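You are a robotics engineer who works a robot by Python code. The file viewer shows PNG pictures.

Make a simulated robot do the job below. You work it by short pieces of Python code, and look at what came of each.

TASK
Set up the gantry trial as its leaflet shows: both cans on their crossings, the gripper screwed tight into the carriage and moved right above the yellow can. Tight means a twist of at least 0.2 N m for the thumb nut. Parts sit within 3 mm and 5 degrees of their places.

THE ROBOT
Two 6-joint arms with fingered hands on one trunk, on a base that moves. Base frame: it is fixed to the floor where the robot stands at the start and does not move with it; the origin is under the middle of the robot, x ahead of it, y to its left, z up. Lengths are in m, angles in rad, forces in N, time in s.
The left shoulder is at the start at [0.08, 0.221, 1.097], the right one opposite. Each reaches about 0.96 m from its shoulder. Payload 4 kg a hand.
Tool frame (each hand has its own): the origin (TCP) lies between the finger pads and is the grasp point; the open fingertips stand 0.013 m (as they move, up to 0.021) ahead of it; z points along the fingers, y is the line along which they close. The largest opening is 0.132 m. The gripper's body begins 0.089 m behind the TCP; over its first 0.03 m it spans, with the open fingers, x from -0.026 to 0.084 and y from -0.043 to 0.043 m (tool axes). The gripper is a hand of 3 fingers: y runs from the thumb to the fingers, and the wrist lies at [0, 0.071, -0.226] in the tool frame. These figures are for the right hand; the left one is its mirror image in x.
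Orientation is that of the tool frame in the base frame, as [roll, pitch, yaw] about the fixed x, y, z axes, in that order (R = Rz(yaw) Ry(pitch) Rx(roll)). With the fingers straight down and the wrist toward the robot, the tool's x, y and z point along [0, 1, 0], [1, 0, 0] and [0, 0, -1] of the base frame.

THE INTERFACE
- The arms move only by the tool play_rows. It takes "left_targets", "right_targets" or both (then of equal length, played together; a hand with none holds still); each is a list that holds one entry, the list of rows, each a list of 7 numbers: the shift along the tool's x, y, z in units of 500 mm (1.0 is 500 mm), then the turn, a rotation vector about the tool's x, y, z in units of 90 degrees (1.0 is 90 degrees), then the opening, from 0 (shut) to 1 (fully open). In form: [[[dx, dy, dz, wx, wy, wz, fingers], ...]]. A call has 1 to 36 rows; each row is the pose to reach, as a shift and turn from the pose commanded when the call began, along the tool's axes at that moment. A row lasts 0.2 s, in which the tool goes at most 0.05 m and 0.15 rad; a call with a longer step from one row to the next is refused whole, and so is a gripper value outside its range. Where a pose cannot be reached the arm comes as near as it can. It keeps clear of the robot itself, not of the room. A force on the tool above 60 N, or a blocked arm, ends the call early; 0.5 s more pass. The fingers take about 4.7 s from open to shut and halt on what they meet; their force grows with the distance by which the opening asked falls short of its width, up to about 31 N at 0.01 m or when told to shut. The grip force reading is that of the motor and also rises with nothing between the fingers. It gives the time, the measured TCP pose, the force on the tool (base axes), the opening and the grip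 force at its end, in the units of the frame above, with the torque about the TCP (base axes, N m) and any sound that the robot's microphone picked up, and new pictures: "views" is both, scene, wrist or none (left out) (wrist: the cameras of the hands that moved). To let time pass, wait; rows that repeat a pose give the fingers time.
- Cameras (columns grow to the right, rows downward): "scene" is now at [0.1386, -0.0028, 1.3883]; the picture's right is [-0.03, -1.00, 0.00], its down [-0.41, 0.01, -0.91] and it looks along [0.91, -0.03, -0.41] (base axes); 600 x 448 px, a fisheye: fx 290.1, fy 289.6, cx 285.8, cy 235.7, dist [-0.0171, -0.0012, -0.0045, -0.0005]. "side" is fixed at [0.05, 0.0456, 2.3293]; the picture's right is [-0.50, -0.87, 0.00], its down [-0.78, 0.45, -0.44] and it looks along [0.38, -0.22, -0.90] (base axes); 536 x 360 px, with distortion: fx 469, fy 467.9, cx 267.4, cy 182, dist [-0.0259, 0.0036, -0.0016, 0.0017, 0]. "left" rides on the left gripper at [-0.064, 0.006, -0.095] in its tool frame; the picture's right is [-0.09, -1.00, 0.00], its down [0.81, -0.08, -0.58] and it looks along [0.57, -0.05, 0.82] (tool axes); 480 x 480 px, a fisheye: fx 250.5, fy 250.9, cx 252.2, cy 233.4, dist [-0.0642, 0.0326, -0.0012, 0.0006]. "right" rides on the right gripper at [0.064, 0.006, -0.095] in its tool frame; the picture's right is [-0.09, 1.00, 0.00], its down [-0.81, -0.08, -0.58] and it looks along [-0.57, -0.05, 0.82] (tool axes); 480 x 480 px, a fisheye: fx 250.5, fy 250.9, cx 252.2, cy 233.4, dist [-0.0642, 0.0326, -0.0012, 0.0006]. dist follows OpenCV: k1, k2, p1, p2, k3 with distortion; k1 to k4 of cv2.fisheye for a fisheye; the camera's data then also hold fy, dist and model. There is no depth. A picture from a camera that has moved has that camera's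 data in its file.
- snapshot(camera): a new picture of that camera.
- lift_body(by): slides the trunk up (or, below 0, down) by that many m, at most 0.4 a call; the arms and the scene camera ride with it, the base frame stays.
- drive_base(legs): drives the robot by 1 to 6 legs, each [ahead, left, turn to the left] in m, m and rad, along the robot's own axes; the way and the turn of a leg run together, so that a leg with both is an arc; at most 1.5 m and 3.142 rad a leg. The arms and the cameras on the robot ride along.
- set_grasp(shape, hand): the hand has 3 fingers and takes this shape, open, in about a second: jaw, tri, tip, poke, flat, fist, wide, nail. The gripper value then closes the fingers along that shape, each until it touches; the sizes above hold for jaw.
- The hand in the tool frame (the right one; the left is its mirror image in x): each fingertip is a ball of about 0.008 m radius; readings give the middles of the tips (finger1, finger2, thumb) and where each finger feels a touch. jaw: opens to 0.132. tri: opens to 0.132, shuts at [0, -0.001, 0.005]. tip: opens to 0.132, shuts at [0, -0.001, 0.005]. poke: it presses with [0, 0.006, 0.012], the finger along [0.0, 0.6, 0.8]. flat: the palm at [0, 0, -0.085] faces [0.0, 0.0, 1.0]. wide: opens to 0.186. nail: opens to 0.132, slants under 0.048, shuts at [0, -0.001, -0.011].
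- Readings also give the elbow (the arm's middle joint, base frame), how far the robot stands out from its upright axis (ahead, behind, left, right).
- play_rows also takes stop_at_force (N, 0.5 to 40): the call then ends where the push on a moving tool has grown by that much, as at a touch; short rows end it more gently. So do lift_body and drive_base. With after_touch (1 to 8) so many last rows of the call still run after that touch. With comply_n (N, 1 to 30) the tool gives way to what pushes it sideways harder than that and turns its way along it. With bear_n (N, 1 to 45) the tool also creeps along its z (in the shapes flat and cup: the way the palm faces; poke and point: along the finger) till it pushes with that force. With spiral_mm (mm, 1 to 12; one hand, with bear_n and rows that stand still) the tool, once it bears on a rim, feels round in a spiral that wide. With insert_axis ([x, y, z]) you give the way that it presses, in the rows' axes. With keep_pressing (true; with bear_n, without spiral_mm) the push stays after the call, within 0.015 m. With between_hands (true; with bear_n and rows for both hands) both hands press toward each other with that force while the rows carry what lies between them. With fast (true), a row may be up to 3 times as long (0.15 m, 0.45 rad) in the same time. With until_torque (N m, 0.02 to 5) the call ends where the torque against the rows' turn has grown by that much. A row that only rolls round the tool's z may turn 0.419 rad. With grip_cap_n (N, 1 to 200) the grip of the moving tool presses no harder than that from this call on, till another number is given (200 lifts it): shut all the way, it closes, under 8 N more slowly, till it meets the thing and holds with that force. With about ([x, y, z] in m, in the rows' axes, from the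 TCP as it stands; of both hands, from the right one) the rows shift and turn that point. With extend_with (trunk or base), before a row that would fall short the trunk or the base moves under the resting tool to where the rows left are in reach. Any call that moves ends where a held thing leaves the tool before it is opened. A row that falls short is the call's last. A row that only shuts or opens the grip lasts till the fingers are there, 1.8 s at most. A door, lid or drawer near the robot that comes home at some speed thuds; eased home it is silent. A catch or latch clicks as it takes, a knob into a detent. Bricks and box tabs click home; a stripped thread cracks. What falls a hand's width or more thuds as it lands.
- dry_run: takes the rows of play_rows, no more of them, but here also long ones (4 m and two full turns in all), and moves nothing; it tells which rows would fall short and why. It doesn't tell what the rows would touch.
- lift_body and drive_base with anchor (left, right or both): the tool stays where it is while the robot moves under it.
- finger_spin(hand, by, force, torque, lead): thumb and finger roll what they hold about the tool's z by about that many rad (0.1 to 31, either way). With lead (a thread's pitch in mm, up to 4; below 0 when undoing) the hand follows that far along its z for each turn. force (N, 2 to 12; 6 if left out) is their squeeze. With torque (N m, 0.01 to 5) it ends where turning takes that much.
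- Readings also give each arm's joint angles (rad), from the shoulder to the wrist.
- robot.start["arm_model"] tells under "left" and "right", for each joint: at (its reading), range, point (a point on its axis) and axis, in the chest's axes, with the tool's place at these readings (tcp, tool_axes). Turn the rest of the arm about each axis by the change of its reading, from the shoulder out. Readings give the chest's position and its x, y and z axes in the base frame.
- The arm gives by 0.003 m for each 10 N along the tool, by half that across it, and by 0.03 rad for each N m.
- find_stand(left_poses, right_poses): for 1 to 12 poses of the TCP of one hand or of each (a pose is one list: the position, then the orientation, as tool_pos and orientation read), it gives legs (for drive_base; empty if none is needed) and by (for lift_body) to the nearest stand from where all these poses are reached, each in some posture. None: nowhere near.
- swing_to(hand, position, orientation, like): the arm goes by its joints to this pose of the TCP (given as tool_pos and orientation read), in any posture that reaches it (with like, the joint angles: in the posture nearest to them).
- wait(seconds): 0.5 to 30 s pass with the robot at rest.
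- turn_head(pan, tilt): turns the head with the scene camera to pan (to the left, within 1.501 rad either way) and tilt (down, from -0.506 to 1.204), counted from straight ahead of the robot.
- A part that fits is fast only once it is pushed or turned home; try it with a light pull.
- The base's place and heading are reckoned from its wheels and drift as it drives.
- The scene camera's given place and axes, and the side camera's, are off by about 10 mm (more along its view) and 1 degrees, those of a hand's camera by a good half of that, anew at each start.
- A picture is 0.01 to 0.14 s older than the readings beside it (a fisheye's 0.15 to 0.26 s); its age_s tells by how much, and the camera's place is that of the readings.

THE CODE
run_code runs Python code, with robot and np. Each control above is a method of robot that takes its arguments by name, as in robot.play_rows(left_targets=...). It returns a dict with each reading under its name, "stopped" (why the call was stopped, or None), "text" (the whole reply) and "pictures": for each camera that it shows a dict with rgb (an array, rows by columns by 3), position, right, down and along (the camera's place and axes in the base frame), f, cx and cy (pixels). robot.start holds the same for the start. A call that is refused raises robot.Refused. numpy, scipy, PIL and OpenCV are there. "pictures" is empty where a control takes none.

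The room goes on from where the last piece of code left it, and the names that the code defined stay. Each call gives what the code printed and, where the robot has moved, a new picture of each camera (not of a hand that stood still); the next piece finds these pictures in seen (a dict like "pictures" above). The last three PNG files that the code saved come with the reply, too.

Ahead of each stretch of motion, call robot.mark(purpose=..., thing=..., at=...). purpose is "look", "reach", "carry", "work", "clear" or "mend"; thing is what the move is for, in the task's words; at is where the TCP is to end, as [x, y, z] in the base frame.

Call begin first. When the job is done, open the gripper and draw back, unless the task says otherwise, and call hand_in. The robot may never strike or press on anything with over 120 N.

Request:
begin()

```text
The code runs in /workdir/runs/start0.
time_s: 0.0
left_tool_pos: [0.2826, 0.4287, 0.5521]
left_orientation: [2.776, -0.35, 1.636]
left_ft_force: [0.2, 0.0, -0.5]
left_moment: [-0.04, -0.02, 0.01]
left_width: 0.1318
left_grip_force: 0.0
left_shape: jaw
left_fingertips: [[-0.012, 0.0741, 0.0045], [0.012, 0.0736, 0.0056], [-0.0009, -0.0747, 0.0042]]
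left_joint angles: [0.579, -0.405, 0.0, 2.196, -0.487, -1.89, -0.585]
left_elbow: [-0.0174, 0.1595, 0.738]
right_tool_pos: [0.2747, -0.1995, 1.1541]
right_orientation: [-3.14, -0.001, 1.57]
right_ft_force: [0.3, -0.1, 0.7]
right_moment: [-0.03, 0.03, 0.0]
right_width: 0.1319
right_grip_force: 0.0
right_shape: jaw
right_fingertips: [[0.0123, 0.0742, 0.0037], [-0.0122, 0.0743, 0.0057], [0.0005, -0.0754, 0.0038]]
right_joint angles: [-0.08, 1.358, 0.0, 2.22, -0.058, 2.007, 0.038]
right_elbow: [0.4521, -0.1908, 1.0547]
trunk travel left (down, up): [-0.349, 0.491]
robot x, y, heading: [0.0009, -0.0033, 0.001]
stands out: [0.526, 0.29, 0.447, 0.298]
chest position: [0.0017, 0.0007, 1.0958]
chest axes: [[1.0, 0.0, -0.0018], [0.0, 1.0, -0.0002], [0.0018, 0.0002, 1.0]]
head pan, tilt: [-0.03, 0.422]
at 0 s; pictures: scene, right, left, side
```

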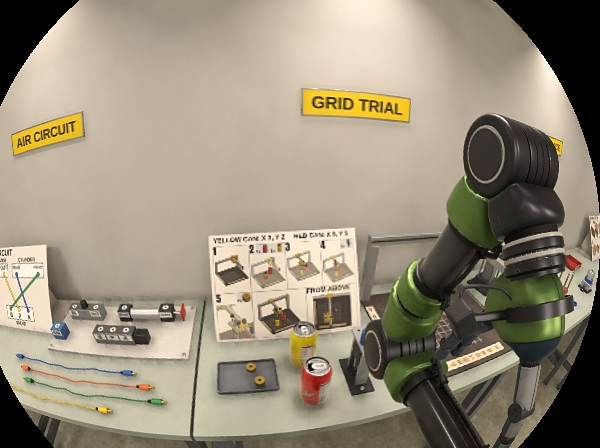

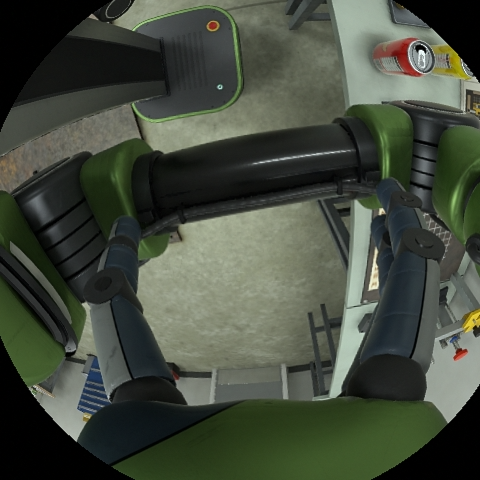

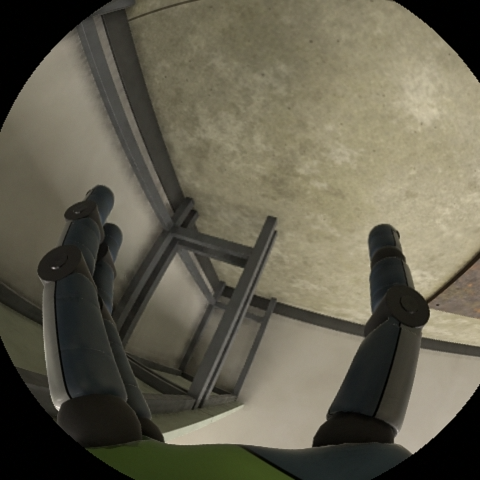

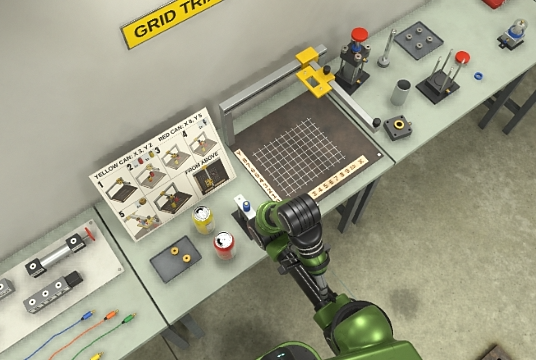

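```python
from PIL import Image
import cv2, json
print(robot.start.keys())
print(robot.start['text'])
print(robot.start['arm_model'])
def crop(p, box, s, name):
    im = Image.fromarray(p['rgb'] if isinstance(p,dict) else p).crop(box)
    im = im.resize((int(im.width*s), int(im.height*s)), Image.BICUBIC)
    im.save(name)
P=robot.start['pictures']
for k,v in P.items(): print(k,{a:b for a,b in v.items() if a!='rgb'})
crop(P['scene'],(200,220,380,350),6,'a.png')
crop(P['side'],(80,100,250,250),6,'b.png')
crop(P['side'],(210,30,420,250),5,'c.png')
```

```text
dict_keys(['stopped', 'text', 'time_s', 'left_tool_pos', 'left_orientation', 'left_ft_force', 'left_moment', 'left_width', 'left_grip_force', 'left_shape', 'left_fingertips', 'left_joint angles', 'left_elbow', 'right_tool_pos', 'right_orientation', 'right_ft_force', 'right_moment', 'right_width', 'right_grip_force', 'right_shape', 'right_fingertips', 'right_joint angles', 'right_elbow', 'trunk travel left (down, up)', 'robot x, y, heading', 'stands out', 'chest position', 'chest axes', 'head pan, tilt', 'pictures', 'arm_model'])
time_s: 0.0
left_tool_pos: [0.2826, 0.4287, 0.5521]
left_orientation: [2.776, -0.35, 1.636]
left_ft_force: [0.2, 0.0, -0.5]
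left_moment: [-0.04, -0.02, 0.01]
left_width: 0.1318
left_grip_force: 0.0
left_shape: jaw
left_fingertips: [[-0.012, 0.0741, 0.0045], [0.012, 0.0736, 0.0056], [-0.0009, -0.0747, 0.0042]]
left_joint angles: [0.579, -0.405, 0.0, 2.196, -0.487, -1.89, -0.585]
left_elbow: [-0.0174, 0.1595, 0.738]
right_tool_pos: [0.2747, -0.1995, 1.1541]
right_orientation: [-3.14, -0.001, 1.57]
right_ft_force: [0.3, -0.1, 0.7]
right_moment: [-0.03, 0.03, 0.0]
right_width: 0.1319
right_grip_force: 0.0
right_shape: jaw
right_fingertips: [[0.0123, 0.0742, 0.0037], [-0.0122, 0.0743, 0.0057], [0.0005, -0.0754, 0.0038]]
right_joint angles: [-0.08, 1.358, 0.0, 2.22, -0.058, 2.007, 0.038]
right_elbow: [0.4521, -0.1908, 1.0547]
trunk travel left (down, up): [-0.349, 0.491]
robot x, y, heading: [0.0009, -0.0033, 0.001]
stands out: [0.526, 0.29, 0.447, 0.298]
chest position: [0.0017, 0.0007, 1.0958]
chest axes: [[1.0, 0.0, -0.0018], [0.0, 1.0, -0.0002], [0.0018, 0.0002, 1.0]]
head pan, tilt: [-0.03, 0.422]
{'left': {'at': [0.57927, -0.40527, 0.0, 2.19493, -0.48642, -1.89054, -0.58556], 'range': [[-1.8675, 1.8675], [-1.15192, 2.16421], [0.0, 0.0], [0.03491, 2.56563], [-2.86234, 2.86234], [-2.00713, 2.00713], [-3.00197, 3.00197]], 'point': [[0.0778, 0.2206, 0.1039], [0.078, 0.2206, 0.0003], [0.0411, 0.1964, -0.1031], [-0.0159, 0.1589, -0.3594], [0.0805, 0.2218, -0.3725], [0.2704, 0.3461, -0.3216], [0.2462, 0.3673, -0.3838]], 'axis': [[-0.0018, -0.0002, 1.0], [0.5474, -0.8369, 0.0008], [0.0, 0.0, 0.0], [0.5474, -0.8369, 0.0008], [-0.8165, -0.5342, -0.2188], [0.5697, -0.6842, -0.4553], [0.3456, -0.3033, 0.888]], 'slides': [False, False, False, False, False, False, False], 'tcp': [0.28, 0.4282, -0.5432], 'tool_axes': [[-0.0627, 0.9368, 0.3443], [0.9394, -0.0612, 0.3374], [0.3371, 0.3446, -0.8761]]}, 'right':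 {'at': [-0.08098, 1.35822, 0.0, 2.22006, -0.0576, 2.00713, 0.03752], 'range': [[-1.8675, 1.8675], [-1.15192, 2.16421], [0.0, 0.0], [0.03491, 2.56563], [-2.86234, 2.86234], [-2.00713, 2.00713], [-3.00197, 3.00197]], 'point': [[0.0778, -0.2211, 0.1038], [0.078, -0.221, 0.0002], [0.1877, -0.2121, -0.0233], [0.4514, -0.1907, -0.0411], [0.4394, -0.1917, 0.0741], [0.3409, -0.1997, 0.2847], [0.296, -0.1997, 0.231]], 'axis': [[0.0018, 0.0002, -1.0], [0.0809, -0.9967, 0.0], [0.0, 0.0, 0.0], [0.0809, -0.9967, 0.0], [-0.4232, -0.0344, 0.9054], [0.0288, -0.9993, -0.0245], [-0.6419, 0.0003, -0.7668]], 'slides': [False, False, False, False, False, False, False], 'tcp': [0.2705, -0.1996, 0.059], 'tool_axes': [[0.0001, 1.0, 0.0004], [1.0, -0.0001, 0.0012], [0.0012, 0.0004, -1.0]]}}
scene {'position': array([ 0.1386, -0.0028,  1.3883]), 'right': array([-2.900e-02, -9.996e-01,  2.000e-04]), 'down': array([-0.4114,  0.0117, -0.9114]), 'along': array([ 0.911 , -0.0266, -0.4116]), 'f': 290.1, 'cx': 285.8, 'cy': 235.7, 'fy': 289.6, 'dist': array([-0.0171, -0.0012, -0.0045, -0.0005]), 'model': 'fisheye', 'age_s': 0.169}
right {'position': array([ 0.2804, -0.1346,  1.2499]), 'right': array([ 0.9957, -0.093 , -0.0029]), 'down': array([-0.0743, -0.8139,  0.5762]), 'along': array([-0.0559, -0.5735, -0.8173]), 'f': 250.5, 'cx': 252.2, 'cy': 233.4, 'fy': 250.9, 'dist': array([-0.0642,  0.0326, -0.0012,  0.0006]), 'model': 'fisheye', 'age_s': 0.202}
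left {'position': array([0.2606, 0.3363, 0.6144]), 'right': array([-0.9311, -0.0276, -0.3637]), 'down': array([-0.3139,  0.5681,  0.7608]), 'along': array([ 0.1856,  0.8225, -0.5376]), 'f': 250.5, 'cx': 252.2, 'cy': 233.4, 'fy': 250.9, 'dist': array([-0.0642,  0.0326, -0.0012,  0.0006]), 'model': 'fisheye', 'age_s': 0.195}
side {'position': array([0.05  , 0.0456, 2.3293]), 'right': array([-0.4998, -0.8662,  0.    ]), 'down': array([-0.7774,  0.4485, -0.441 ]), 'along': array([ 0.382 , -0.2204, -0.8975]), 'f': 469.0, 'cx': 267.4, 'cy': 182.0, 'fy': 467.9, 'dist': array([-0.0259,  0.0036, -0.0016,  0.0017,  0.    ]), 'model': 'radial', 'age_s': 0.039}
at 0 s; pictures: a.png, b.png, c.png
```

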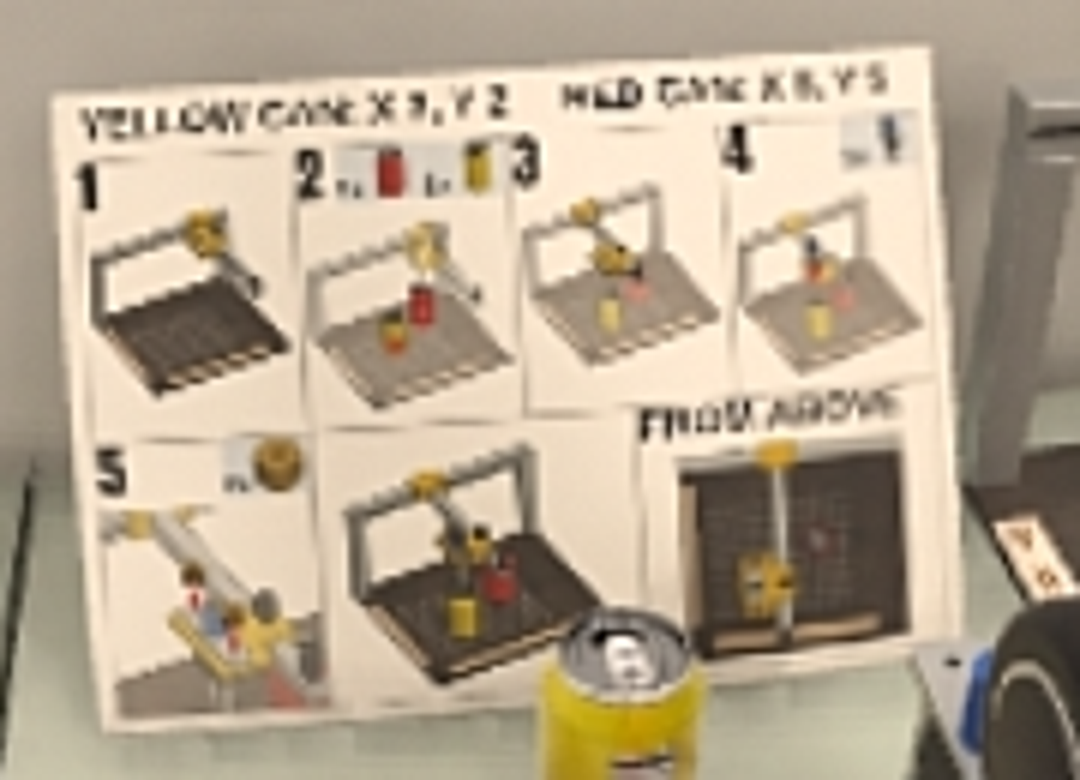

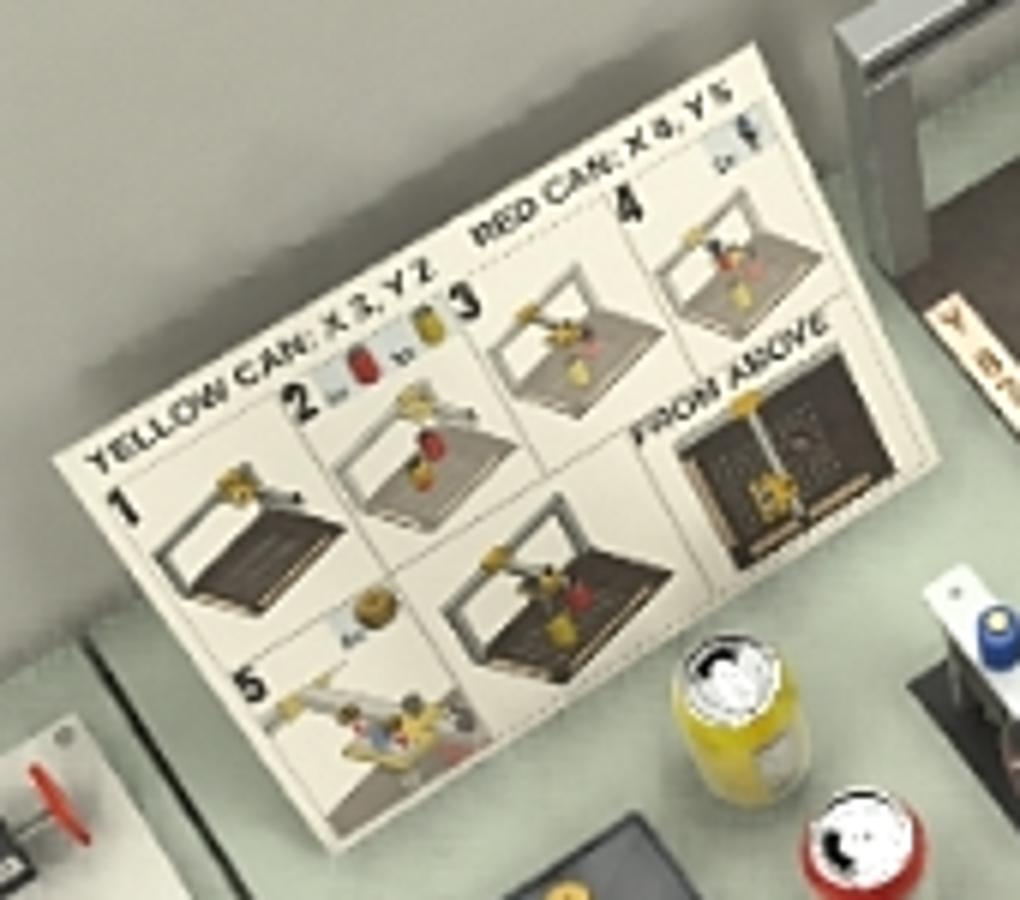

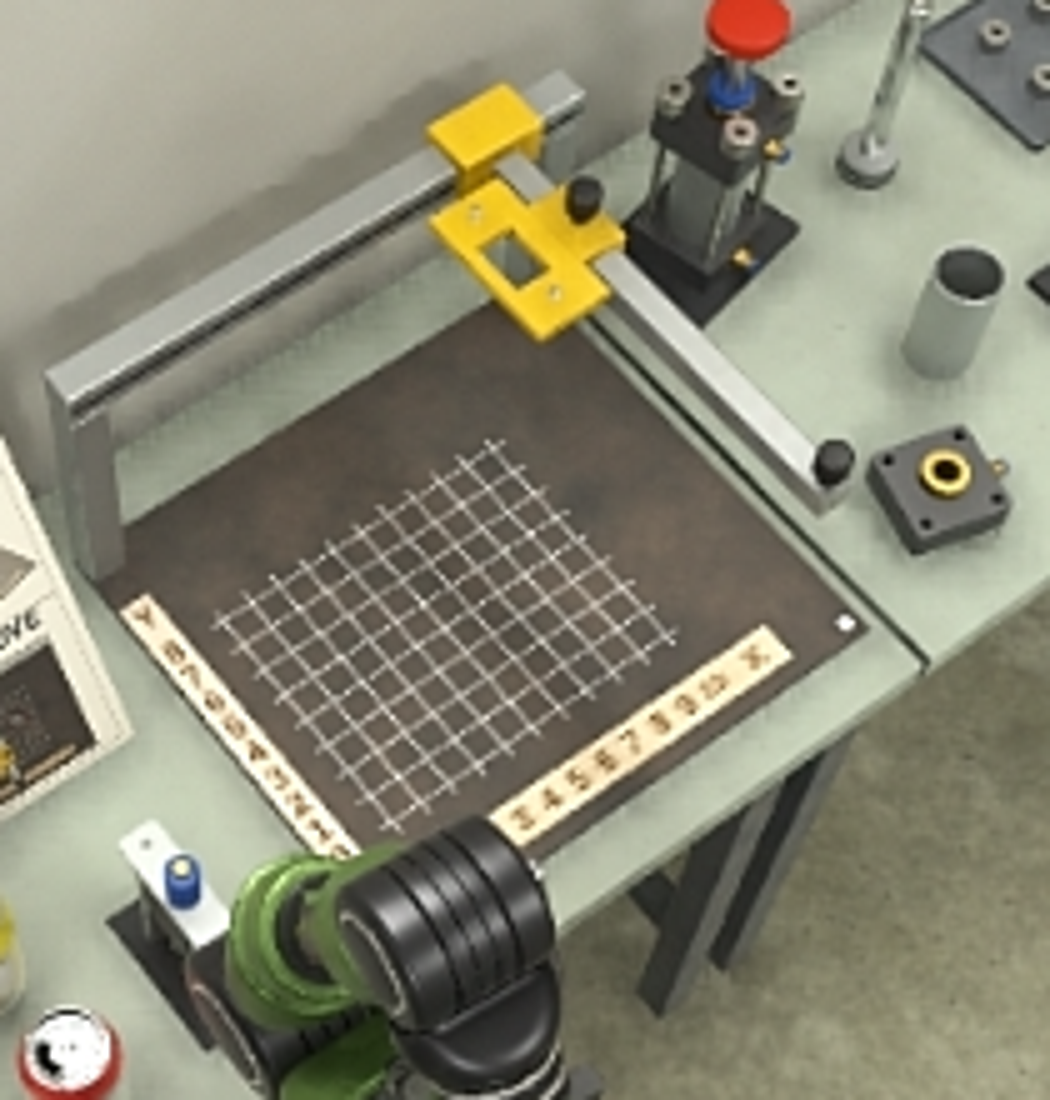

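```python
from scipy.spatial.transform import Rotation as Rot
from scipy.optimize import least_squares
def K(p): return np.array([[p['f'],0,p['cx']],[0,p.get('fy',p['f']),p['cy']],[0,0,1.]])
def Rc(p):
    R=np.array([p['right'],p['down'],p['along']]).T
    U,_,V=np.linalg.svd(R); return U@V
def ray(p,uv):
    uv=np.array(uv,float).reshape(-1,1,2)
    if p['model']=='fisheye':
        x=(uv[:,0,0]-p['cx'])/p['f']; y=(uv[:,0,1]-p['cy'])/p['fy']
        td=np.hypot(x,y); t=td.copy(); k=p['dist']
        for _ in range(20):
            f=t*(1+k[0]*t**2+k[1]*t**4+k[2]*t**6+k[3]*t**8)-td
            df=1+3*k[0]*t**2+5*k[1]*t**4+7*k[2]*t**6+9*k[3]*t**8
            t=t-f/df
        s=np.sin(t)/np.maximum(td,1e-12)
        d=np.c_[x*s,y*s,np.cos(t)]
    else:
        n=cv2.undistortPoints(uv,K(p),np.array(p['dist'])).reshape(-1,2)
        d=np.c_[n,np.ones(len(n))]; d/=np.linalg.norm(d,axis=1)[:,None]
    return d@Rc(p).T
def proj(p,X):
    X=np.array(X,float).reshape(-1,3)
    c=(X-np.array(p['position']))@Rc(p)
    if p['model']=='fisheye':
        r=np.hypot(c[:,0],c[:,1]); t=np.arctan2(r,c[:,2]); k=p['dist']
        td=t*(1+k[0]*t**2+k[1]*t**4+k[2]*t**6+k[3]*t**8)
        s=td/np.maximum(r,1e-12)
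        return np.c_[p['f']*c[:,0]*s+p['cx'],p['fy']*c[:,1]*s+p['cy']]
    uv,_=cv2.projectPoints(c,np.zeros(3),np.zeros(3),K(p),np.array(p['dist']))
    return uv.reshape(-1,2)
def onz(p,uv,z):
    d=ray(p,uv); o=np.array(p['position']); t=(z-o[2])/d[:,2]
    return o+d*t[:,None]
def tri(obs):
    A=np.zeros((3,3)); b=np.zeros(3)
    for p,uv in obs:
        d=ray(p,uv)[0]; M=np.eye(3)-np.outer(d,d); A+=M; b+=M@np.array(p['position'])
    X=np.linalg.solve(A,b)
    return X,[np.round(proj(p,X)[0]-np.array(uv),1) for p,uv in obs]
def snap(cam,n=1):
    ims=[]
    for i in range(n):
        p=robot.snapshot(camera=cam)['pictures'][cam]; ims.append(p['rgb'].astype(float))
    p=dict(p); p['rgb']=np.clip(np.mean(ims,0)+.5,0,255).astype(np.uint8); p['sd']=np.std(ims,0).mean()
    return p
np.set_printoptions(precision=4,suppress=True,linewidth=150)
S0=snap('side',6); C0=snap('scene',6); R0=snap('right',3)
print(S0['sd'],C0['sd'])
print('yellow top',tri([(S0,(202.3,213)),(C0,(304,329))]))
print('red top',tri([(S0,(224,240.5)),(C0,(318,366.5)),(R0,(421,57))]))
print('leaf tl',tri([(S0,(88.8,176)),(C0,(208.5,235.5))]))
print('leaf tr',tri([(S0,(205.5,107)),(C0,(355,227.5))]))
print('leaf bl',tri([(S0,(135.5,242.5)),(C0,(217.5,342))]))
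crop(C0,(200,220,380,350),6,'a.png')
crop(S0,(80,100,250,250),6,'b.png')
crop(C0,(200,300,420,430),5,'c.png')
```

```text
0.6849261334186935 0.6544789431343044
yellow top (array([ 0.6685, -0.0631,  0.8959]), [array([ 0., -0.]), array([-0.,  0.])])
red top (array([ 0.5424, -0.0794,  0.9028]), [array([0.3, 0.9]), array([-1.7, -1.3]), array([-0.2,  2.4])])
leaf tl (array([0.8828, 0.1967, 1.0556]), [array([-0.1,  0. ]), array([ 0.1, -0. ])])
leaf tr (array([ 0.9315, -0.2325,  1.0553]), [array([ 1.2, -0.3]), array([-1.3, -0.1])])
leaf bl (array([0.7347, 0.1792, 0.7809]), [array([ 0.1, -0.1]), array([-0.1,  0. ])])
at 0 s; pictures: a.png, b.png, c.png
```

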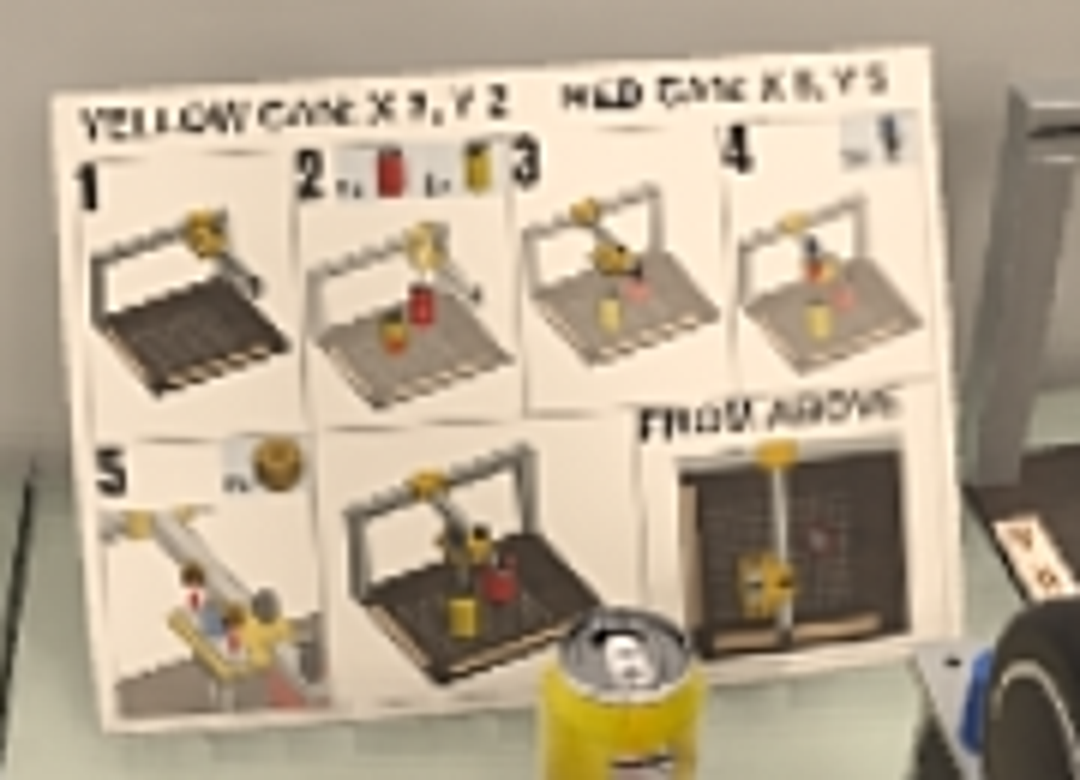

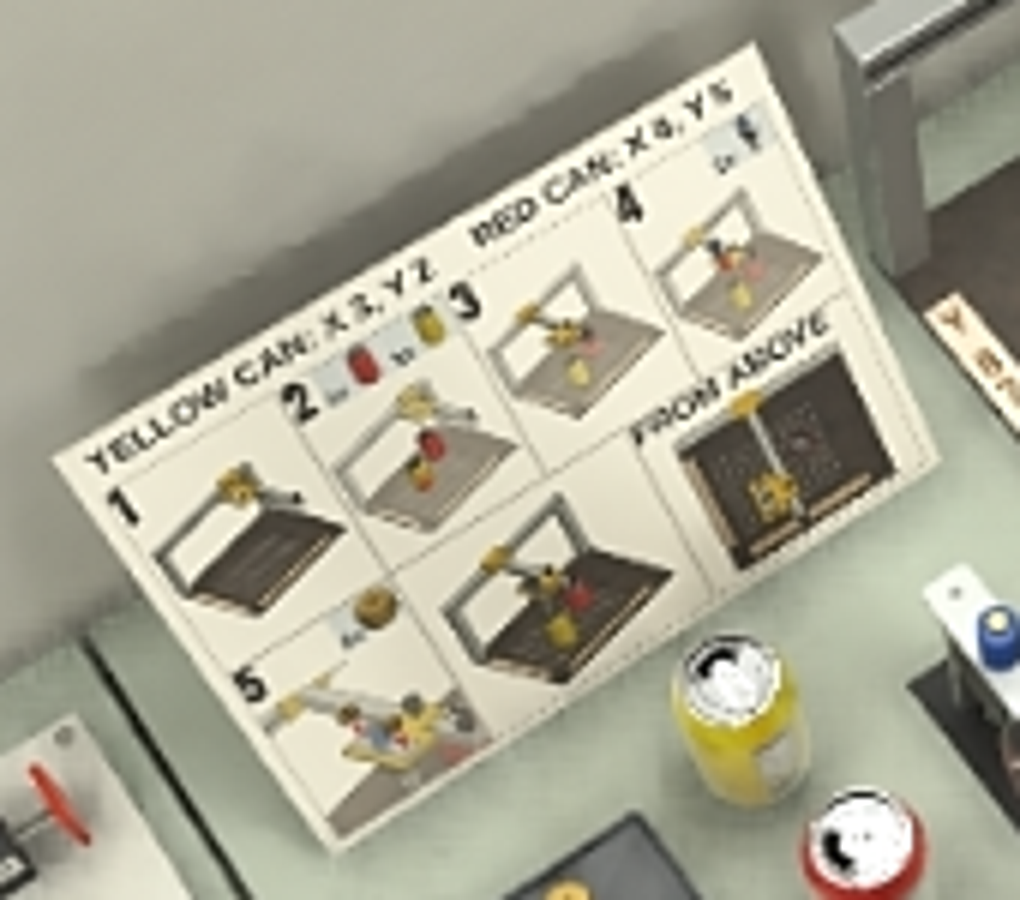

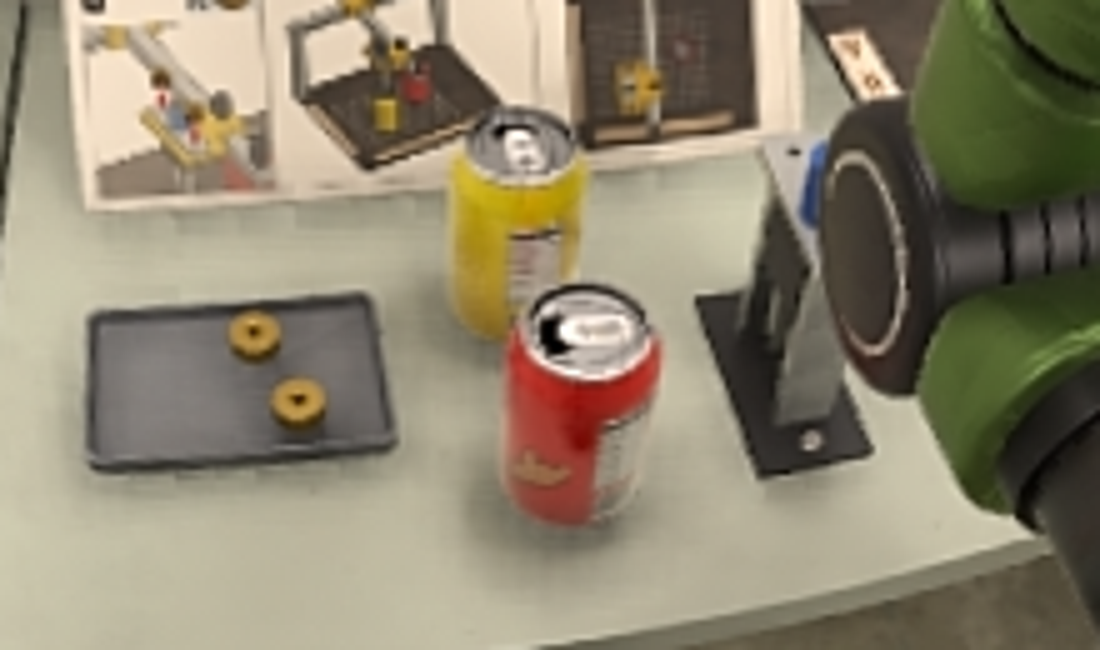

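```python
def rect(p,z,xr,yr,res=0.001,name=None,grid=0.05):
    xs=np.arange(xr[1],xr[0],-res); ys=np.arange(yr[1],yr[0],-res)
    X,Y=np.meshgrid(xs,ys,indexing='ij')
    uv=proj(p,np.c_[X.ravel(),Y.ravel(),np.full(X.size,z)]).reshape(X.shape+(2,)).astype(np.float32)
    im=cv2.remap(p['rgb'],uv[...,0],uv[...,1],cv2.INTER_CUBIC)
    if grid:
        for x in np.arange(np.ceil(xr[0]/grid)*grid,xr[1],grid):
            r=int(round((xr[1]-x)/res)); cv2.line(im,(0,r),(12,r),(0,255,255),1); cv2.putText(im,'%.3f'%x,(14,r+4),0,0.4,(0,255,255),1)
        for y in np.arange(np.ceil(yr[0]/grid)*grid,yr[1],grid):
            c=int(round((yr[1]-y)/res)); cv2.line(im,(c,0),(c,12),(0,255,255),1); cv2.putText(im,'%.2f'%y,(c-18,24),0,0.4,(0,255,255),1)
    if name: Image.fromarray(im).save(name)
    return im
rect(S0,0.785,(0.35,1.15),(-0.9,0.3),0.001,'a.png')
def plane_rect(p,o,ex,ey,w,h,res,name=None):
    a=np.arange(0,w,res); b=np.arange(0,h,res)
    B,A=np.meshgrid(b,a,indexing='ij')
    X=o+A.reshape(-1,1)*ex+B.reshape(-1,1)*ey
    uv=proj(p,X).reshape(A.shape+(2,)).astype(np.float32)
    im=cv2.remap(p['rgb'],uv[...,0],uv[...,1],cv2.INTER_CUBIC)
    if name: Image.fromarray(im).save(name)
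    return im
tl=np.array([0.8828,0.1967,1.0556]);tr=np.array([0.9315,-0.2325,1.0553]);bl=np.array([0.7347,0.1792,0.7809])
ex=(tr-tl)/np.linalg.norm(tr-tl); ey=(bl-tl)/np.linalg.norm(bl-tl)
plane_rect(S0,tl-0.01*ex-0.01*ey,ex,ey,0.46,0.33,0.0004,'b.png')
crop(R0,(330,0,480,380),3,'c.png')
```

```text
at 0 s; pictures: a.png, b.png, c.png
```

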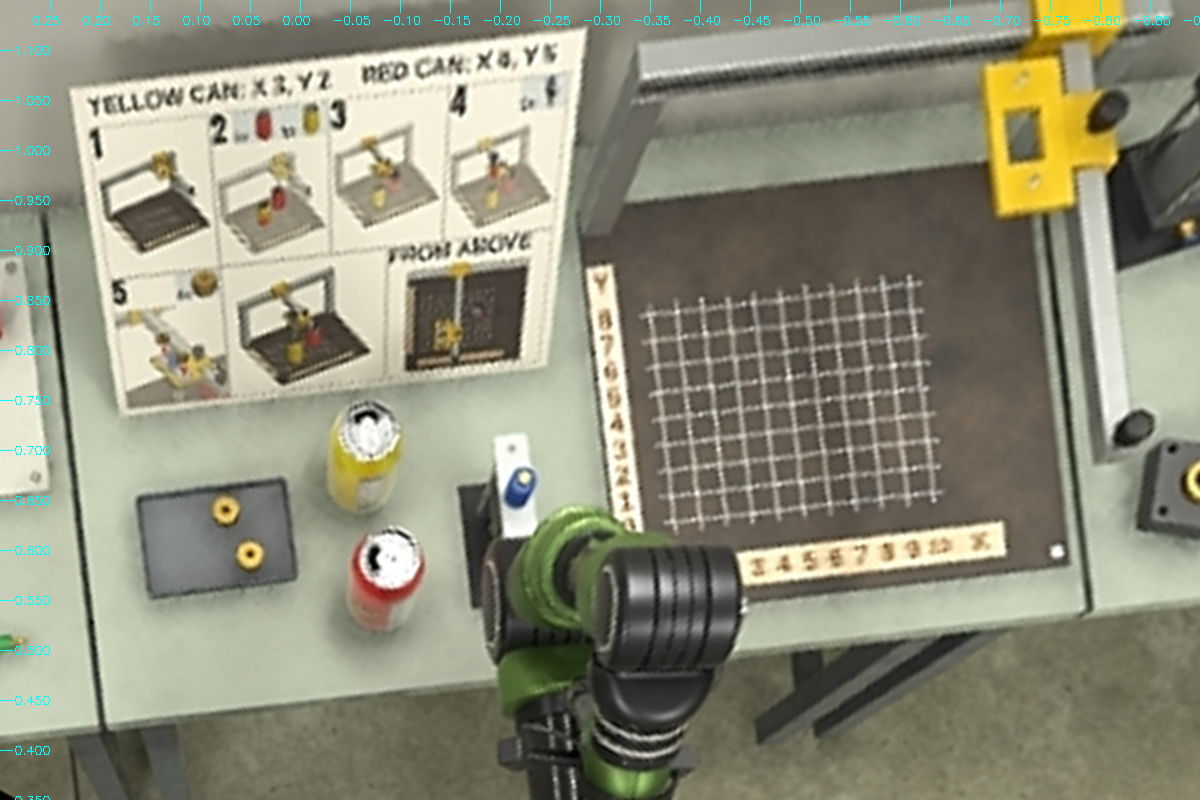

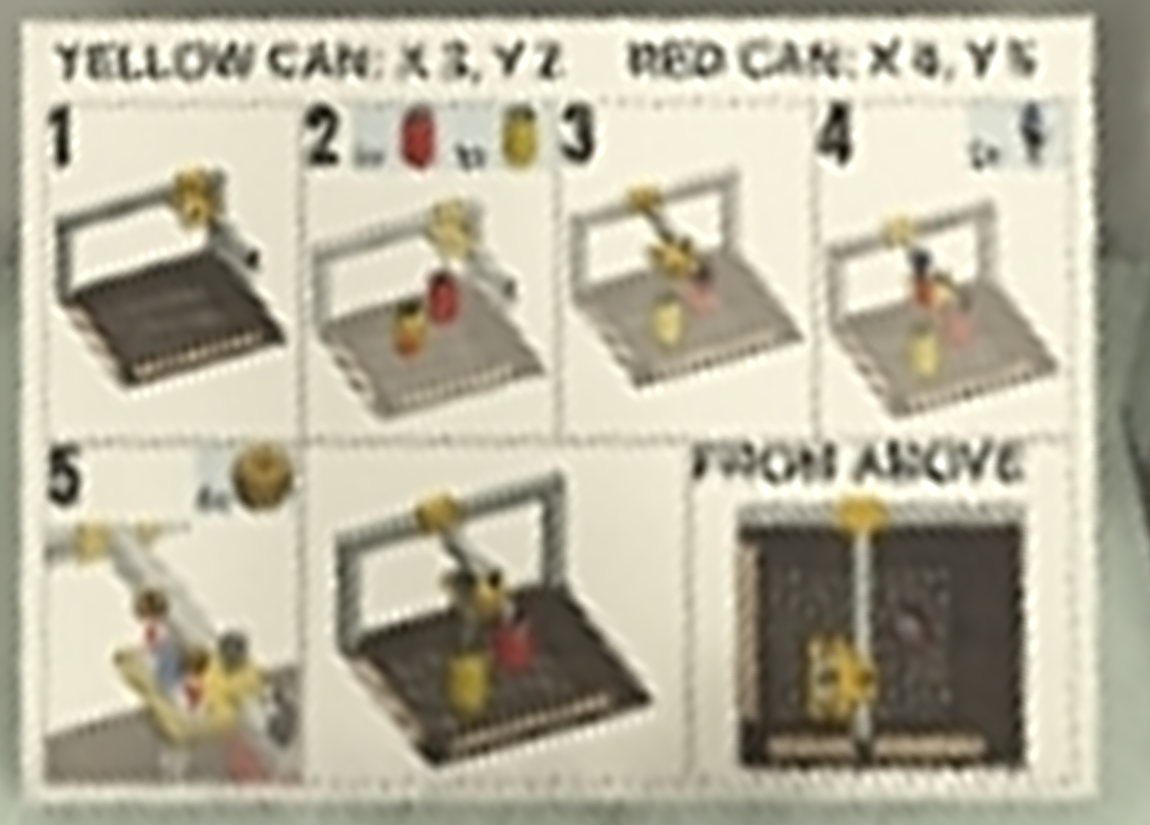

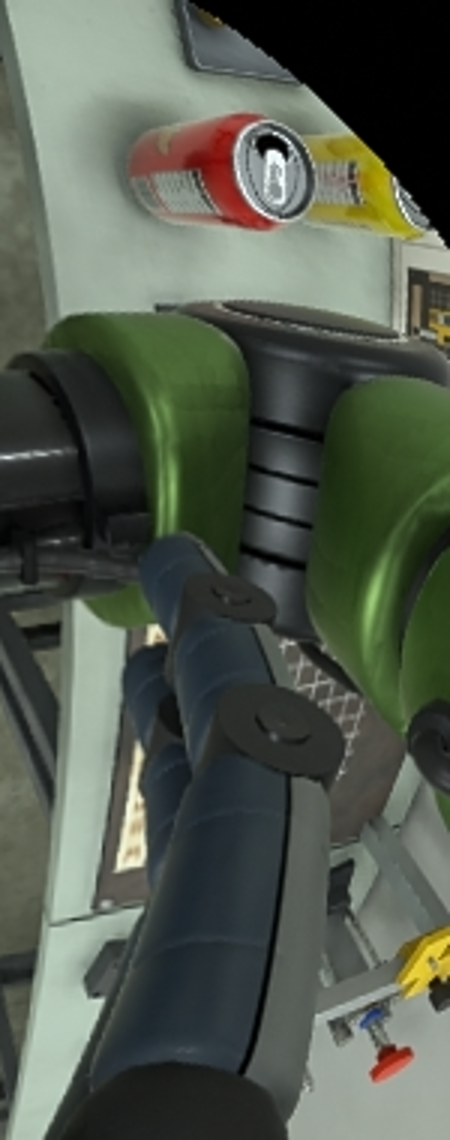

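```python
print('post top back-left',tri([(S0,(210+47/5-.5,30+375/5-.5)),(C0,(200+1012/6-.5,220+86/6-.5))]))
print('Y label corner',tri([(S0,(210+120/5-.5,30+609/5-.5)),(C0,(200+993/6-.5,220+518/6-.5))]))
print('grip plate corner',tri([(S0,(210+121/5-.5,30+840/5-.5)),(C0,(200+763/5-.5,300+141/5-.5))]))
print('grip hole',tri([(S0,(210+146/5-.5,30+844/5-.5)),(C0,(200+795/5-.5,300+152/5-.5))]))
print('nut1',tri([(S0,(174,250.5)),(C0,(200+254/5-.5,300+331/5-.5))]))
print('nut2',tri([(S0,(186.5,258.3)),(C0,(200+298/5-.5,300+399/5-.5))]))
for z in (1.03,1.06,1.09):
    print(z,onz(S0,[(210+u/5-.5,30+v/5-.5) for u,v in [(833,456),(585,193),(512,258),(476,214),(555,293)]],z))
AM=robot.start['arm_model']
def fk(q,side='right',full=False):
    m=AM[side]; R=np.eye(3); t=np.zeros(3); pts=[]
    for i in range(7):
        p=np.array(m['point'][i]); a=np.array(m['axis'][i])
        pts.append(R@p+t)
        if np.linalg.norm(a)<.5: continue
        Ri=Rot.from_rotvec(a/np.linalg.norm(a)*(q[i]-m['at'][i])).as_matrix()
        t=t+R@(p-Ri@p); R=R@Ri
    T=np.array(m['tool_axes'])
    pos=R@np.array(m['tcp'])+t
    return (pos,R@T,np.array(pts)) if full else (pos,R@T)
print(Rot.from_euler('xyz',robot.start['left_orientation']).as_matrix()); print(np.array(AM['left']['tool_axes']))
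```

```text
post top back-left (array([ 0.934 , -0.2797,  1.0324]), [array([ 0.9, -0.1]), array([-0.9, -0.1])])
Y label corner (array([ 0.8796, -0.288 ,  0.7918]), [array([ 0.6, -0.1]), array([-0.7, -0.1])])
grip plate corner (array([ 0.666 , -0.1821,  0.8947]), [array([ 0.7, -0.1]), array([-1. , -0.1])])
grip hole (array([ 0.6537, -0.1952,  0.8972]), [array([ 0.9, -0.1]), array([-1.2, -0.2])])
nut1 (array([0.6376, 0.0752, 0.7913]), [array([ 0., -0.]), array([-0.,  0.])])
nut2 (array([0.5911, 0.0503, 0.7918]), [array([-0.,  0.]), array([ 0.1, -0. ])])
1.03 [[ 0.6194 -0.697   1.03  ]
 [ 0.8859 -0.6759  1.03  ]
 [ 0.8633 -0.6009  1.03  ]
 [ 0.9083 -0.5997  1.03  ]
 [ 0.8232 -0.6104  1.03  ]]
1.06 [[ 0.6062 -0.6798  1.06  ]
 [ 0.8666 -0.6592  1.06  ]
 [ 0.8445 -0.586   1.06  ]
 [ 0.8885 -0.5848  1.06  ]
 [ 0.8053 -0.5952  1.06  ]]
1.09 [[ 0.5931 -0.6627  1.09  ]
 [ 0.8473 -0.6425  1.09  ]
 [ 0.8257 -0.5711  1.09  ]
 [ 0.8687 -0.5699  1.09  ]
 [ 0.7875 -0.5801  1.09  ]]
[[-0.0612  0.9399  0.3359]
 [ 0.9374 -0.0615  0.3428]
 [ 0.3429  0.3358 -0.8773]]
[[-0.0627  0.9368  0.3443]
 [ 0.9394 -0.0612  0.3374]
 [ 0.3371  0.3446 -0.8761]]
at 0 s; pictures: none, as the robot has not moved
```

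```python
def fk(q,side='right',full=False):
    m=AM[side]; R=np.eye(3); t=np.zeros(3); pts=[]
    for i in range(7):
        p=np.array(m['point'][i]); a=np.array(m['axis'][i])
        pts.append(R@p+t)
        if np.linalg.norm(a)<.5: continue
        Ri=cv2.Rodrigues(a/np.linalg.norm(a)*(q[i]-m['at'][i]))[0]
        t=t+R@(p-Ri@p); R=R@Ri
    T=np.array(m['tool_axes']).T
    pos=R@np.array(m['tcp'])+t
    return (pos,R@T,np.array(pts)) if full else (pos,R@T)
IDX=[0,1,3,4,5,6]
def ik(pos,R,q0,side='right'):
    def f(x):
        q=np.zeros(7); q[IDX]=x; p,Rr=fk(q,side)
        return np.r_[p-pos,0.3*cv2.Rodrigues(Rr@R.T)[0].ravel()]
    s=least_squares(f,np.array(q0)[IDX],method='lm',max_nfev=300)
    q=np.zeros(7); q[IDX]=s.x
    rg=np.array(AM[side]['range'])[IDX]
    return q,np.linalg.norm(s.fun),np.minimum(s.x-rg[:,0],rg[:,1]-s.x)
def Rdown(yawdeg): return Rot.from_euler('xyz',[np.pi,0,np.radians(yawdeg)]).as_matrix()
def Rz(a): return Rot.from_euler('z',a).as_matrix()
keys={'red':((0.542,-0.08,0.87),200),'redup':((0.542,-0.08,1.08),200),'yel':((0.668,-0.063,0.87),200),'yelup':((0.668,-0.063,1.08),200),
'redT':((0.778,-0.567,0.88),186.5),'yelT':((0.686,-0.445,0.88),186.5),'bk0':((0.606,-0.68,1.05),186.5),'bk1':((0.59,-0.51,1.05),186.5),
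'ck0':((0.85,-0.49,1.05),186.5),'ck1':((0.69,-0.5,1.05),186.5),'g':((0.615,-0.2,0.92),186.5),'gup':((0.615,-0.2,1.15),186.5),'gT up':((0.686,-0.445,1.17),186.5),'gT':((0.686,-0.445,1.04),186.5),
'n1':((0.638,0.075,0.79),215),'n1up':((0.638,0.0,1.0),215)}
qn=[0,0.8,0,1.2,0.7,1.6,-1.5]
for base in [(0.1,-0.15,1.40),(0.1,-0.15,1.495),(0.13,-0.2,1.495)]:
    print(base)
    for k,(p,y) in keys.items():
        q,e,m=ik(np.array(p)-np.array(base),Rdown(y),qn)
        el=fk(q,full=True)[2][3]+np.array(base)
        print('  %6s'%k,np.round(q[IDX],2),'%.3f'%e,'margin %.2f'%m.min(),'elbow',np.round(el,2))
```

```text
(0.1, -0.15, 1.4)
     red [-0.81  1.52 -1.06 -0.77  5.31 -0.5 ] 0.000 margin -3.30 elbow [ 0.44 -0.1   1.42]
   redup [-0.81  2.03 -1.39 -0.69  5.17 -0.64] 0.000 margin -3.16 elbow [ 0.4  -0.14  1.6 ]
     yel [-0.68  1.35 -0.54 -0.71  5.1  -0.84] 0.000 margin -3.09 elbow [ 0.47 -0.14  1.36]
   yelup [-0.68  1.86 -0.94 -0.69  5.02 -0.91] 0.000 margin -3.01 elbow [ 0.45 -0.15  1.54]
    redT [ 0.21  0.67  0.95 -0.67  4.88 -1.85] 0.000 margin -2.88 elbow [ 0.43 -0.43  1.13]
    yelT [ 0.01  1.54 -1.06  1.99  7.06  2.43] 0.000 margin -5.05 elbow [ 0.55 -0.37  1.43]
     bk0 [ 0.52  1.98 -1.4   1.76  6.84  2.16] 0.000 margin -4.83 elbow [ 0.46 -0.53  1.58]
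     bk1 [0.17 0.3  2.08 2.39 2.02 0.82] 0.000 margin -0.01 elbow [ 0.32 -0.4   1.05]
     ck0 [ 0.07  0.95  0.91 -0.69  4.61 -1.9 ] 0.000 margin -2.60 elbow [ 0.5  -0.39  1.21]
     ck1 [ 0.12  0.51  1.73 -0.74  4.34 -2.19] 0.000 margin -2.33 elbow [ 0.39 -0.4   1.09]
       g [-0.51  1.65 -1.18 -0.8   5.32 -0.53] 0.000 margin -3.31 elbow [ 0.5  -0.19  1.47]
     gup [-0.51  2.19 -1.43 -0.69  5.1  -0.76] 0.000 margin -3.10 elbow [ 0.42 -0.23  1.65]
   gT up [ 0.01  0.7   1.82 -0.9   4.09 -2.36] 0.000 margin -2.09 elbow [ 0.45 -0.37  1.14]
      gT [ 0.01  0.48  1.75 -0.77  4.29 -2.11] 0.000 margin -2.28 elbow [ 0.38 -0.37  1.09]
      n1 [-0.87  0.93  0.21 -0.68  4.94 -1.08] 0.032 margin -2.93 elbow [ 0.39 -0.12  1.21]
    n1up [-0.8   1.68 -0.83 -0.77  5.14 -0.95] 0.000 margin -3.14 elbow [ 0.44 -0.11  1.48]
(0.1, -0.15, 1.495)
     red [-0.81  1.26 -0.78 -0.76  5.29 -0.52] 0.000 margin -3.28 elbow [ 0.43 -0.1   1.42]
   redup [-0.81  1.81 -1.29 -0.74  5.26 -0.55] 0.000 margin -3.25 elbow [ 0.42 -0.11  1.62]
     yel [-0.68  0.95  0.06 -0.67  4.94 -0.97] 0.000 margin -2.94 elbow [ 0.43 -0.17  1.31]
   yelup [-0.68  1.65 -0.82 -0.71  5.08 -0.85] 0.000 margin -3.08 elbow [ 0.47 -0.14  1.56]
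    redT [ 0.21  0.84  0.33 -0.77  5.22 -1.54] 0.000 margin -3.21 elbow [ 0.48 -0.43  1.27]
    yelT [ 0.01  1.28 -0.78  2.01  7.06  2.4 ] 0.000 margin -5.06 elbow [ 0.55 -0.37  1.42]
     bk0 [ 0.52  1.74 -1.28  4.73  5.74 -0.78] 0.000 margin -3.73 elbow [ 0.49 -0.55  1.6 ]
     bk1 [ 0.17  1.79 -1.53  1.62  6.95  2.72] 0.000 margin -4.94 elbow [ 0.53 -0.43  1.62]
     ck0 [ 0.07  0.92  0.68 -0.69  4.8  -1.74] 0.000 margin -2.79 elbow [ 0.5  -0.39  1.3 ]
     ck1 [ 0.12  0.4   1.61 -0.69  4.52 -2.03] 0.000 margin -2.51 elbow [ 0.36 -0.39  1.16]
       g [-0.51  1.4  -0.95 -0.81  5.33 -0.52] 0.000 margin -3.32 elbow [ 0.51 -0.19  1.47]
     gup [-0.51  1.98 -1.37 -0.75  5.22 -0.64] 0.000 margin -3.22 elbow [ 0.46 -0.21  1.68]
   gT up [ 0.01  0.53  1.78 -0.8   4.23 -2.18] 0.000 margin -2.22 elbow [ 0.4  -0.37  1.19]
      gT [ 0.01  0.37  1.62 -0.72  4.47 -1.94] 0.000 margin -2.46 elbow [ 0.35 -0.37  1.16]
      n1 [-0.87  0.82  0.21 -6.99  5.1   5.3 ] 0.077 margin -4.13 elbow [ 0.37 -0.14  1.27]
    n1up [-0.8   1.45 -0.63 -0.78  5.17 -0.92] 0.000 margin -3.16 elbow [ 0.44 -0.1   1.49]
(0.13, -0.2, 1.495)
     red [-0.92  1.23 -0.69 -0.66  5.21 -0.52] 0.000 margin -3.20 elbow [ 0.43 -0.13  1.41]
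   redup [-0.92  1.79 -1.21 -0.65  5.18 -0.54] 0.000 margin -3.18 elbow [ 0.42 -0.14  1.61]
     yel [-0.77  0.89  0.21 -0.63  4.84 -0.95] 0.006 margin -2.83 elbow [ 0.43 -0.2   1.29]
   yelup [-0.77  1.63 -0.76 -0.66  5.01 -0.82] 0.000 margin -3.00 elbow [ 0.47 -0.16  1.56]
    redT [ 0.13  0.58  0.82 -0.71  5.   -1.65] 0.000 margin -3.00 elbow [ 0.44 -0.45  1.2 ]
    yelT [-0.1   1.31 -0.9   2.    7.07  2.55] 0.000 margin -5.06 elbow [ 0.58 -0.38  1.43]
     bk0 [ 0.45  1.78 -1.45  1.43  6.86  2.62] 0.000 margin -4.86 elbow [ 0.53 -0.58  1.61]
     bk1 [ 0.05  0.07  2.06 -0.73  4.38 -2.07] 0.000 margin -2.38 elbow [ 0.27 -0.42  1.12]
     ck0 [-0.    0.78  0.96 -0.69  4.65 -1.77] 0.000 margin -2.65 elbow [ 0.5  -0.42  1.26]
     ck1 [ 0.02  0.32  1.73 -0.73  4.43 -1.99] 0.000 margin -2.42 elbow [ 0.36 -0.42  1.15]
       g [-0.63  1.4  -0.94 -0.73  5.29 -0.48] 0.000 margin -3.28 elbow [ 0.51 -0.2   1.47]
     gup [-0.63  1.97 -1.37 -0.67  5.18 -0.59] 0.000 margin -3.17 elbow [ 0.47 -0.23  1.68]
   gT up [-0.1   0.47  1.89 -0.87  4.14 -2.16] 0.000 margin -2.14 elbow [ 0.41 -0.4   1.18]
      gT [-0.1   0.3   1.72 -0.75  4.38 -1.89] 0.000 margin -2.37 elbow [ 0.36 -0.41  1.15]
      n1 [-0.95  0.83  0.21 -6.96  5.07  5.36] 0.091 margin -4.10 elbow [ 0.38 -0.18  1.27]
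    n1up [-0.89  1.4  -0.52 -0.72  5.07 -0.92] 0.000 margin -3.06 elbow [ 0.45 -0.13  1.47]
at 0 s; pictures: none, as the robot has not moved
```

```python
def wrap(a): return (a+np.pi)%(2*np.pi)-np.pi
def ik(pos,R,branch=1,side='right'):
    m=AM[side]; T=np.array(m['tool_axes']).T; P=np.array(m['point']); rg=np.array(m['range'])
    wl=T.T@(P[5]-np.array(m['tcp'])); W=pos+R@wl
    def f(x):
        q=np.array(m['at']); q[[0,1,3]]=x
        return fk(q,side,True)[2][5]-W
    az=np.arctan2(W[1]-P[1][1],W[0]-P[1][0])
    s=least_squares(f,[-az if side=='right' else az,0.5,1.5],bounds=([-3,-2,0.21],[3,3,3.1]))
    best=None
    for x0 in ([2.3,1.5,1.0],[-2.3,1.5,-1.0],[0,1.5,0]):
        def g(x):
            q=np.zeros(7); q[[0,1,3]]=s.x; q[4:]=x
            return cv2.Rodrigues(fk(q,side)[1]@R.T)[0].ravel()
        s2=least_squares(g,x0,method='lm')
        if np.linalg.norm(s2.fun)<2e-3: break
    x=wrap(s2.x)
    if np.sign(x[1])!=branch: x=wrap(np.array([x[0]+np.pi,-x[1],x[2]+np.pi]))
    q=np.zeros(7); q[[0,1,3]]=s.x; q[4:]=x
    mg=np.minimum(q-rg[:,0],rg[:,1]-q); mg[3]=min(q[3]-0.21,mg[3])
    return q,np.linalg.norm(s.fun),mg[IDX]
def ikw(p,R,base,branch=1,side='right'):
    B=Rz(base[3]) if len(base)>3 else np.eye(3)
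    q,e,m=ik(B.T@(np.array(p)-np.array(base[:3])),B.T@R,branch,side)
    return q,e,m,B@fk(q,side,True)[2][3]+np.array(base[:3])
for base in [(0.1,-0.05,1.40),(0.12,-0.05,1.46)]:
    print(base)
    for k,(p,y) in keys.items():
        q,e,m,el=ikw(p,Rdown(y),base)
        print('  %6s'%k,np.round(q[IDX],2),'%.3f'%e,'margin %.2f j%d'%(m.min(),m.argmin()+1),'elbow',np.round(el,2))
```

```text
(0.1, -0.05, 1.4)
     red [-0.65  0.13  1.73  2.41  1.98  1.61] 0.000 margin 0.02 j5 elbow [ 0.25 -0.22  1.03]
   redup [-0.65  0.39  2.05  2.09  2.36  1.06] 0.000 margin -0.35 j5 elbow [ 0.32 -0.16  1.07]
     yel [-0.53  0.45  1.28  2.43  1.81  1.61] 0.000 margin 0.20 j5 elbow [ 0.35 -0.17  1.08]
   yelup [-0.53  0.63  1.62  2.26  2.18  1.2 ] 0.000 margin -0.18 j5 elbow [ 0.39 -0.14  1.12]
    redT [0.36 0.79 0.71 2.49 1.22 1.23] 0.000 margin 0.37 j4 elbow [ 0.45 -0.38  1.17]
    yelT [0.2  0.36 1.44 2.48 1.55 1.18] 0.000 margin 0.38 j4 elbow [ 0.34 -0.31  1.06]
     bk0 [0.68 0.58 1.6  2.67 1.64 0.61] 0.000 margin 0.19 j4 elbow [ 0.36 -0.42  1.11]
     bk1 [0.4  0.36 1.99 2.51 1.89 0.71] 0.000 margin 0.12 j5 elbow [ 0.33 -0.34  1.06]
     ck0 [0.22 1.01 0.78 2.49 1.54 1.17] 0.000 margin 0.37 j4 elbow [ 0.51 -0.35  1.23]
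     ck1 [0.31 0.56 1.65 2.49 1.82 0.86] 0.000 margin 0.19 j5 elbow [ 0.4  -0.34  1.1 ]
       g [-0.32  0.23  1.75  2.37  2.01  1.44] 0.000 margin -0.00 j5 elbow [ 0.29 -0.23  1.04]
     gup [-0.32  0.58  2.    2.02  2.37  0.85] 0.000 margin -0.36 j5 elbow [ 0.4  -0.2   1.11]
   gT up [0.2  0.72 1.78 2.36 2.09 0.71] 0.000 margin -0.08 j5 elbow [ 0.45 -0.33  1.14]
      gT [0.2  0.5  1.71 2.45 1.88 0.92] 0.000 margin 0.13 j5 elbow [ 0.39 -0.31  1.09]
      n1 [-0.77  0.64  0.72  2.45  1.51  1.82] 0.000 margin 0.41 j4 elbow [ 0.36 -0.09  1.12]
    n1up [-0.67  0.51  1.57  2.36  1.99  1.26] 0.000 margin 0.02 j5 elbow [ 0.35 -0.14  1.09]
(0.12, -0.05, 1.46)
     red [-0.68  0.07  1.62  2.45  1.88  1.74] 0.000 margin 0.13 j5 elbow [ 0.25 -0.23  1.09]
   redup [-0.68  0.25  2.05  2.19  2.3   1.24] 0.000 margin -0.29 j5 elbow [ 0.3  -0.19  1.11]
     yel [-0.55  0.4   1.18  2.45  1.71  1.72] 0.000 margin 0.30 j5 elbow [ 0.35 -0.18  1.13]
   yelup [-0.55  0.51  1.64  2.31  2.12  1.31] 0.000 margin -0.12 j5 elbow [ 0.38 -0.16  1.15]
    redT [0.38 0.78 0.57 2.44 1.08 1.34] 0.000 margin 0.36 j3 elbow [ 0.47 -0.38  1.22]
    yelT [0.21 0.3  1.36 2.48 1.43 1.26] 0.000 margin 0.38 j4 elbow [ 0.34 -0.3   1.11]
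     bk0 [0.7  0.48 1.6  2.68 1.53 0.64] 0.000 margin 0.18 j4 elbow [ 0.36 -0.4   1.14]
     bk1 [0.41 0.23 1.98 2.54 1.77 0.79] 0.000 margin 0.24 j5 elbow [ 0.31 -0.32  1.1 ]
     ck0 [0.23 0.9  0.84 2.49 1.48 1.2 ] 0.000 margin 0.37 j4 elbow [ 0.51 -0.34  1.26]
     ck1 [0.32 0.44 1.65 2.51 1.72 0.92] 0.000 margin 0.28 j5 elbow [ 0.38 -0.33  1.14]
       g [-0.33  0.14  1.68  2.41  1.91  1.57] 0.000 margin 0.10 j5 elbow [ 0.29 -0.24  1.09]
     gup [-0.33  0.42  2.04  2.11  2.32  1.  ] 0.000 margin -0.32 j5 elbow [ 0.38 -0.21  1.13]
   gT up [0.21 0.57 1.84 2.4  2.02 0.77] 0.000 margin -0.01 j5 elbow [ 0.43 -0.32  1.17]
      gT [0.21 0.38 1.71 2.47 1.78 0.99] 0.000 margin 0.23 j5 elbow [ 0.37 -0.31  1.13]
      n1 [-0.79  0.8   0.21  2.42  1.26  2.07] 0.000 margin 0.00 j3 elbow [ 0.41 -0.06  1.23]
    n1up [-0.69  0.41  1.54  2.4   1.91  1.37] 0.000 margin 0.10 j5 elbow [ 0.34 -0.15  1.13]
at 0 s; pictures: none, as the robot has not moved
```

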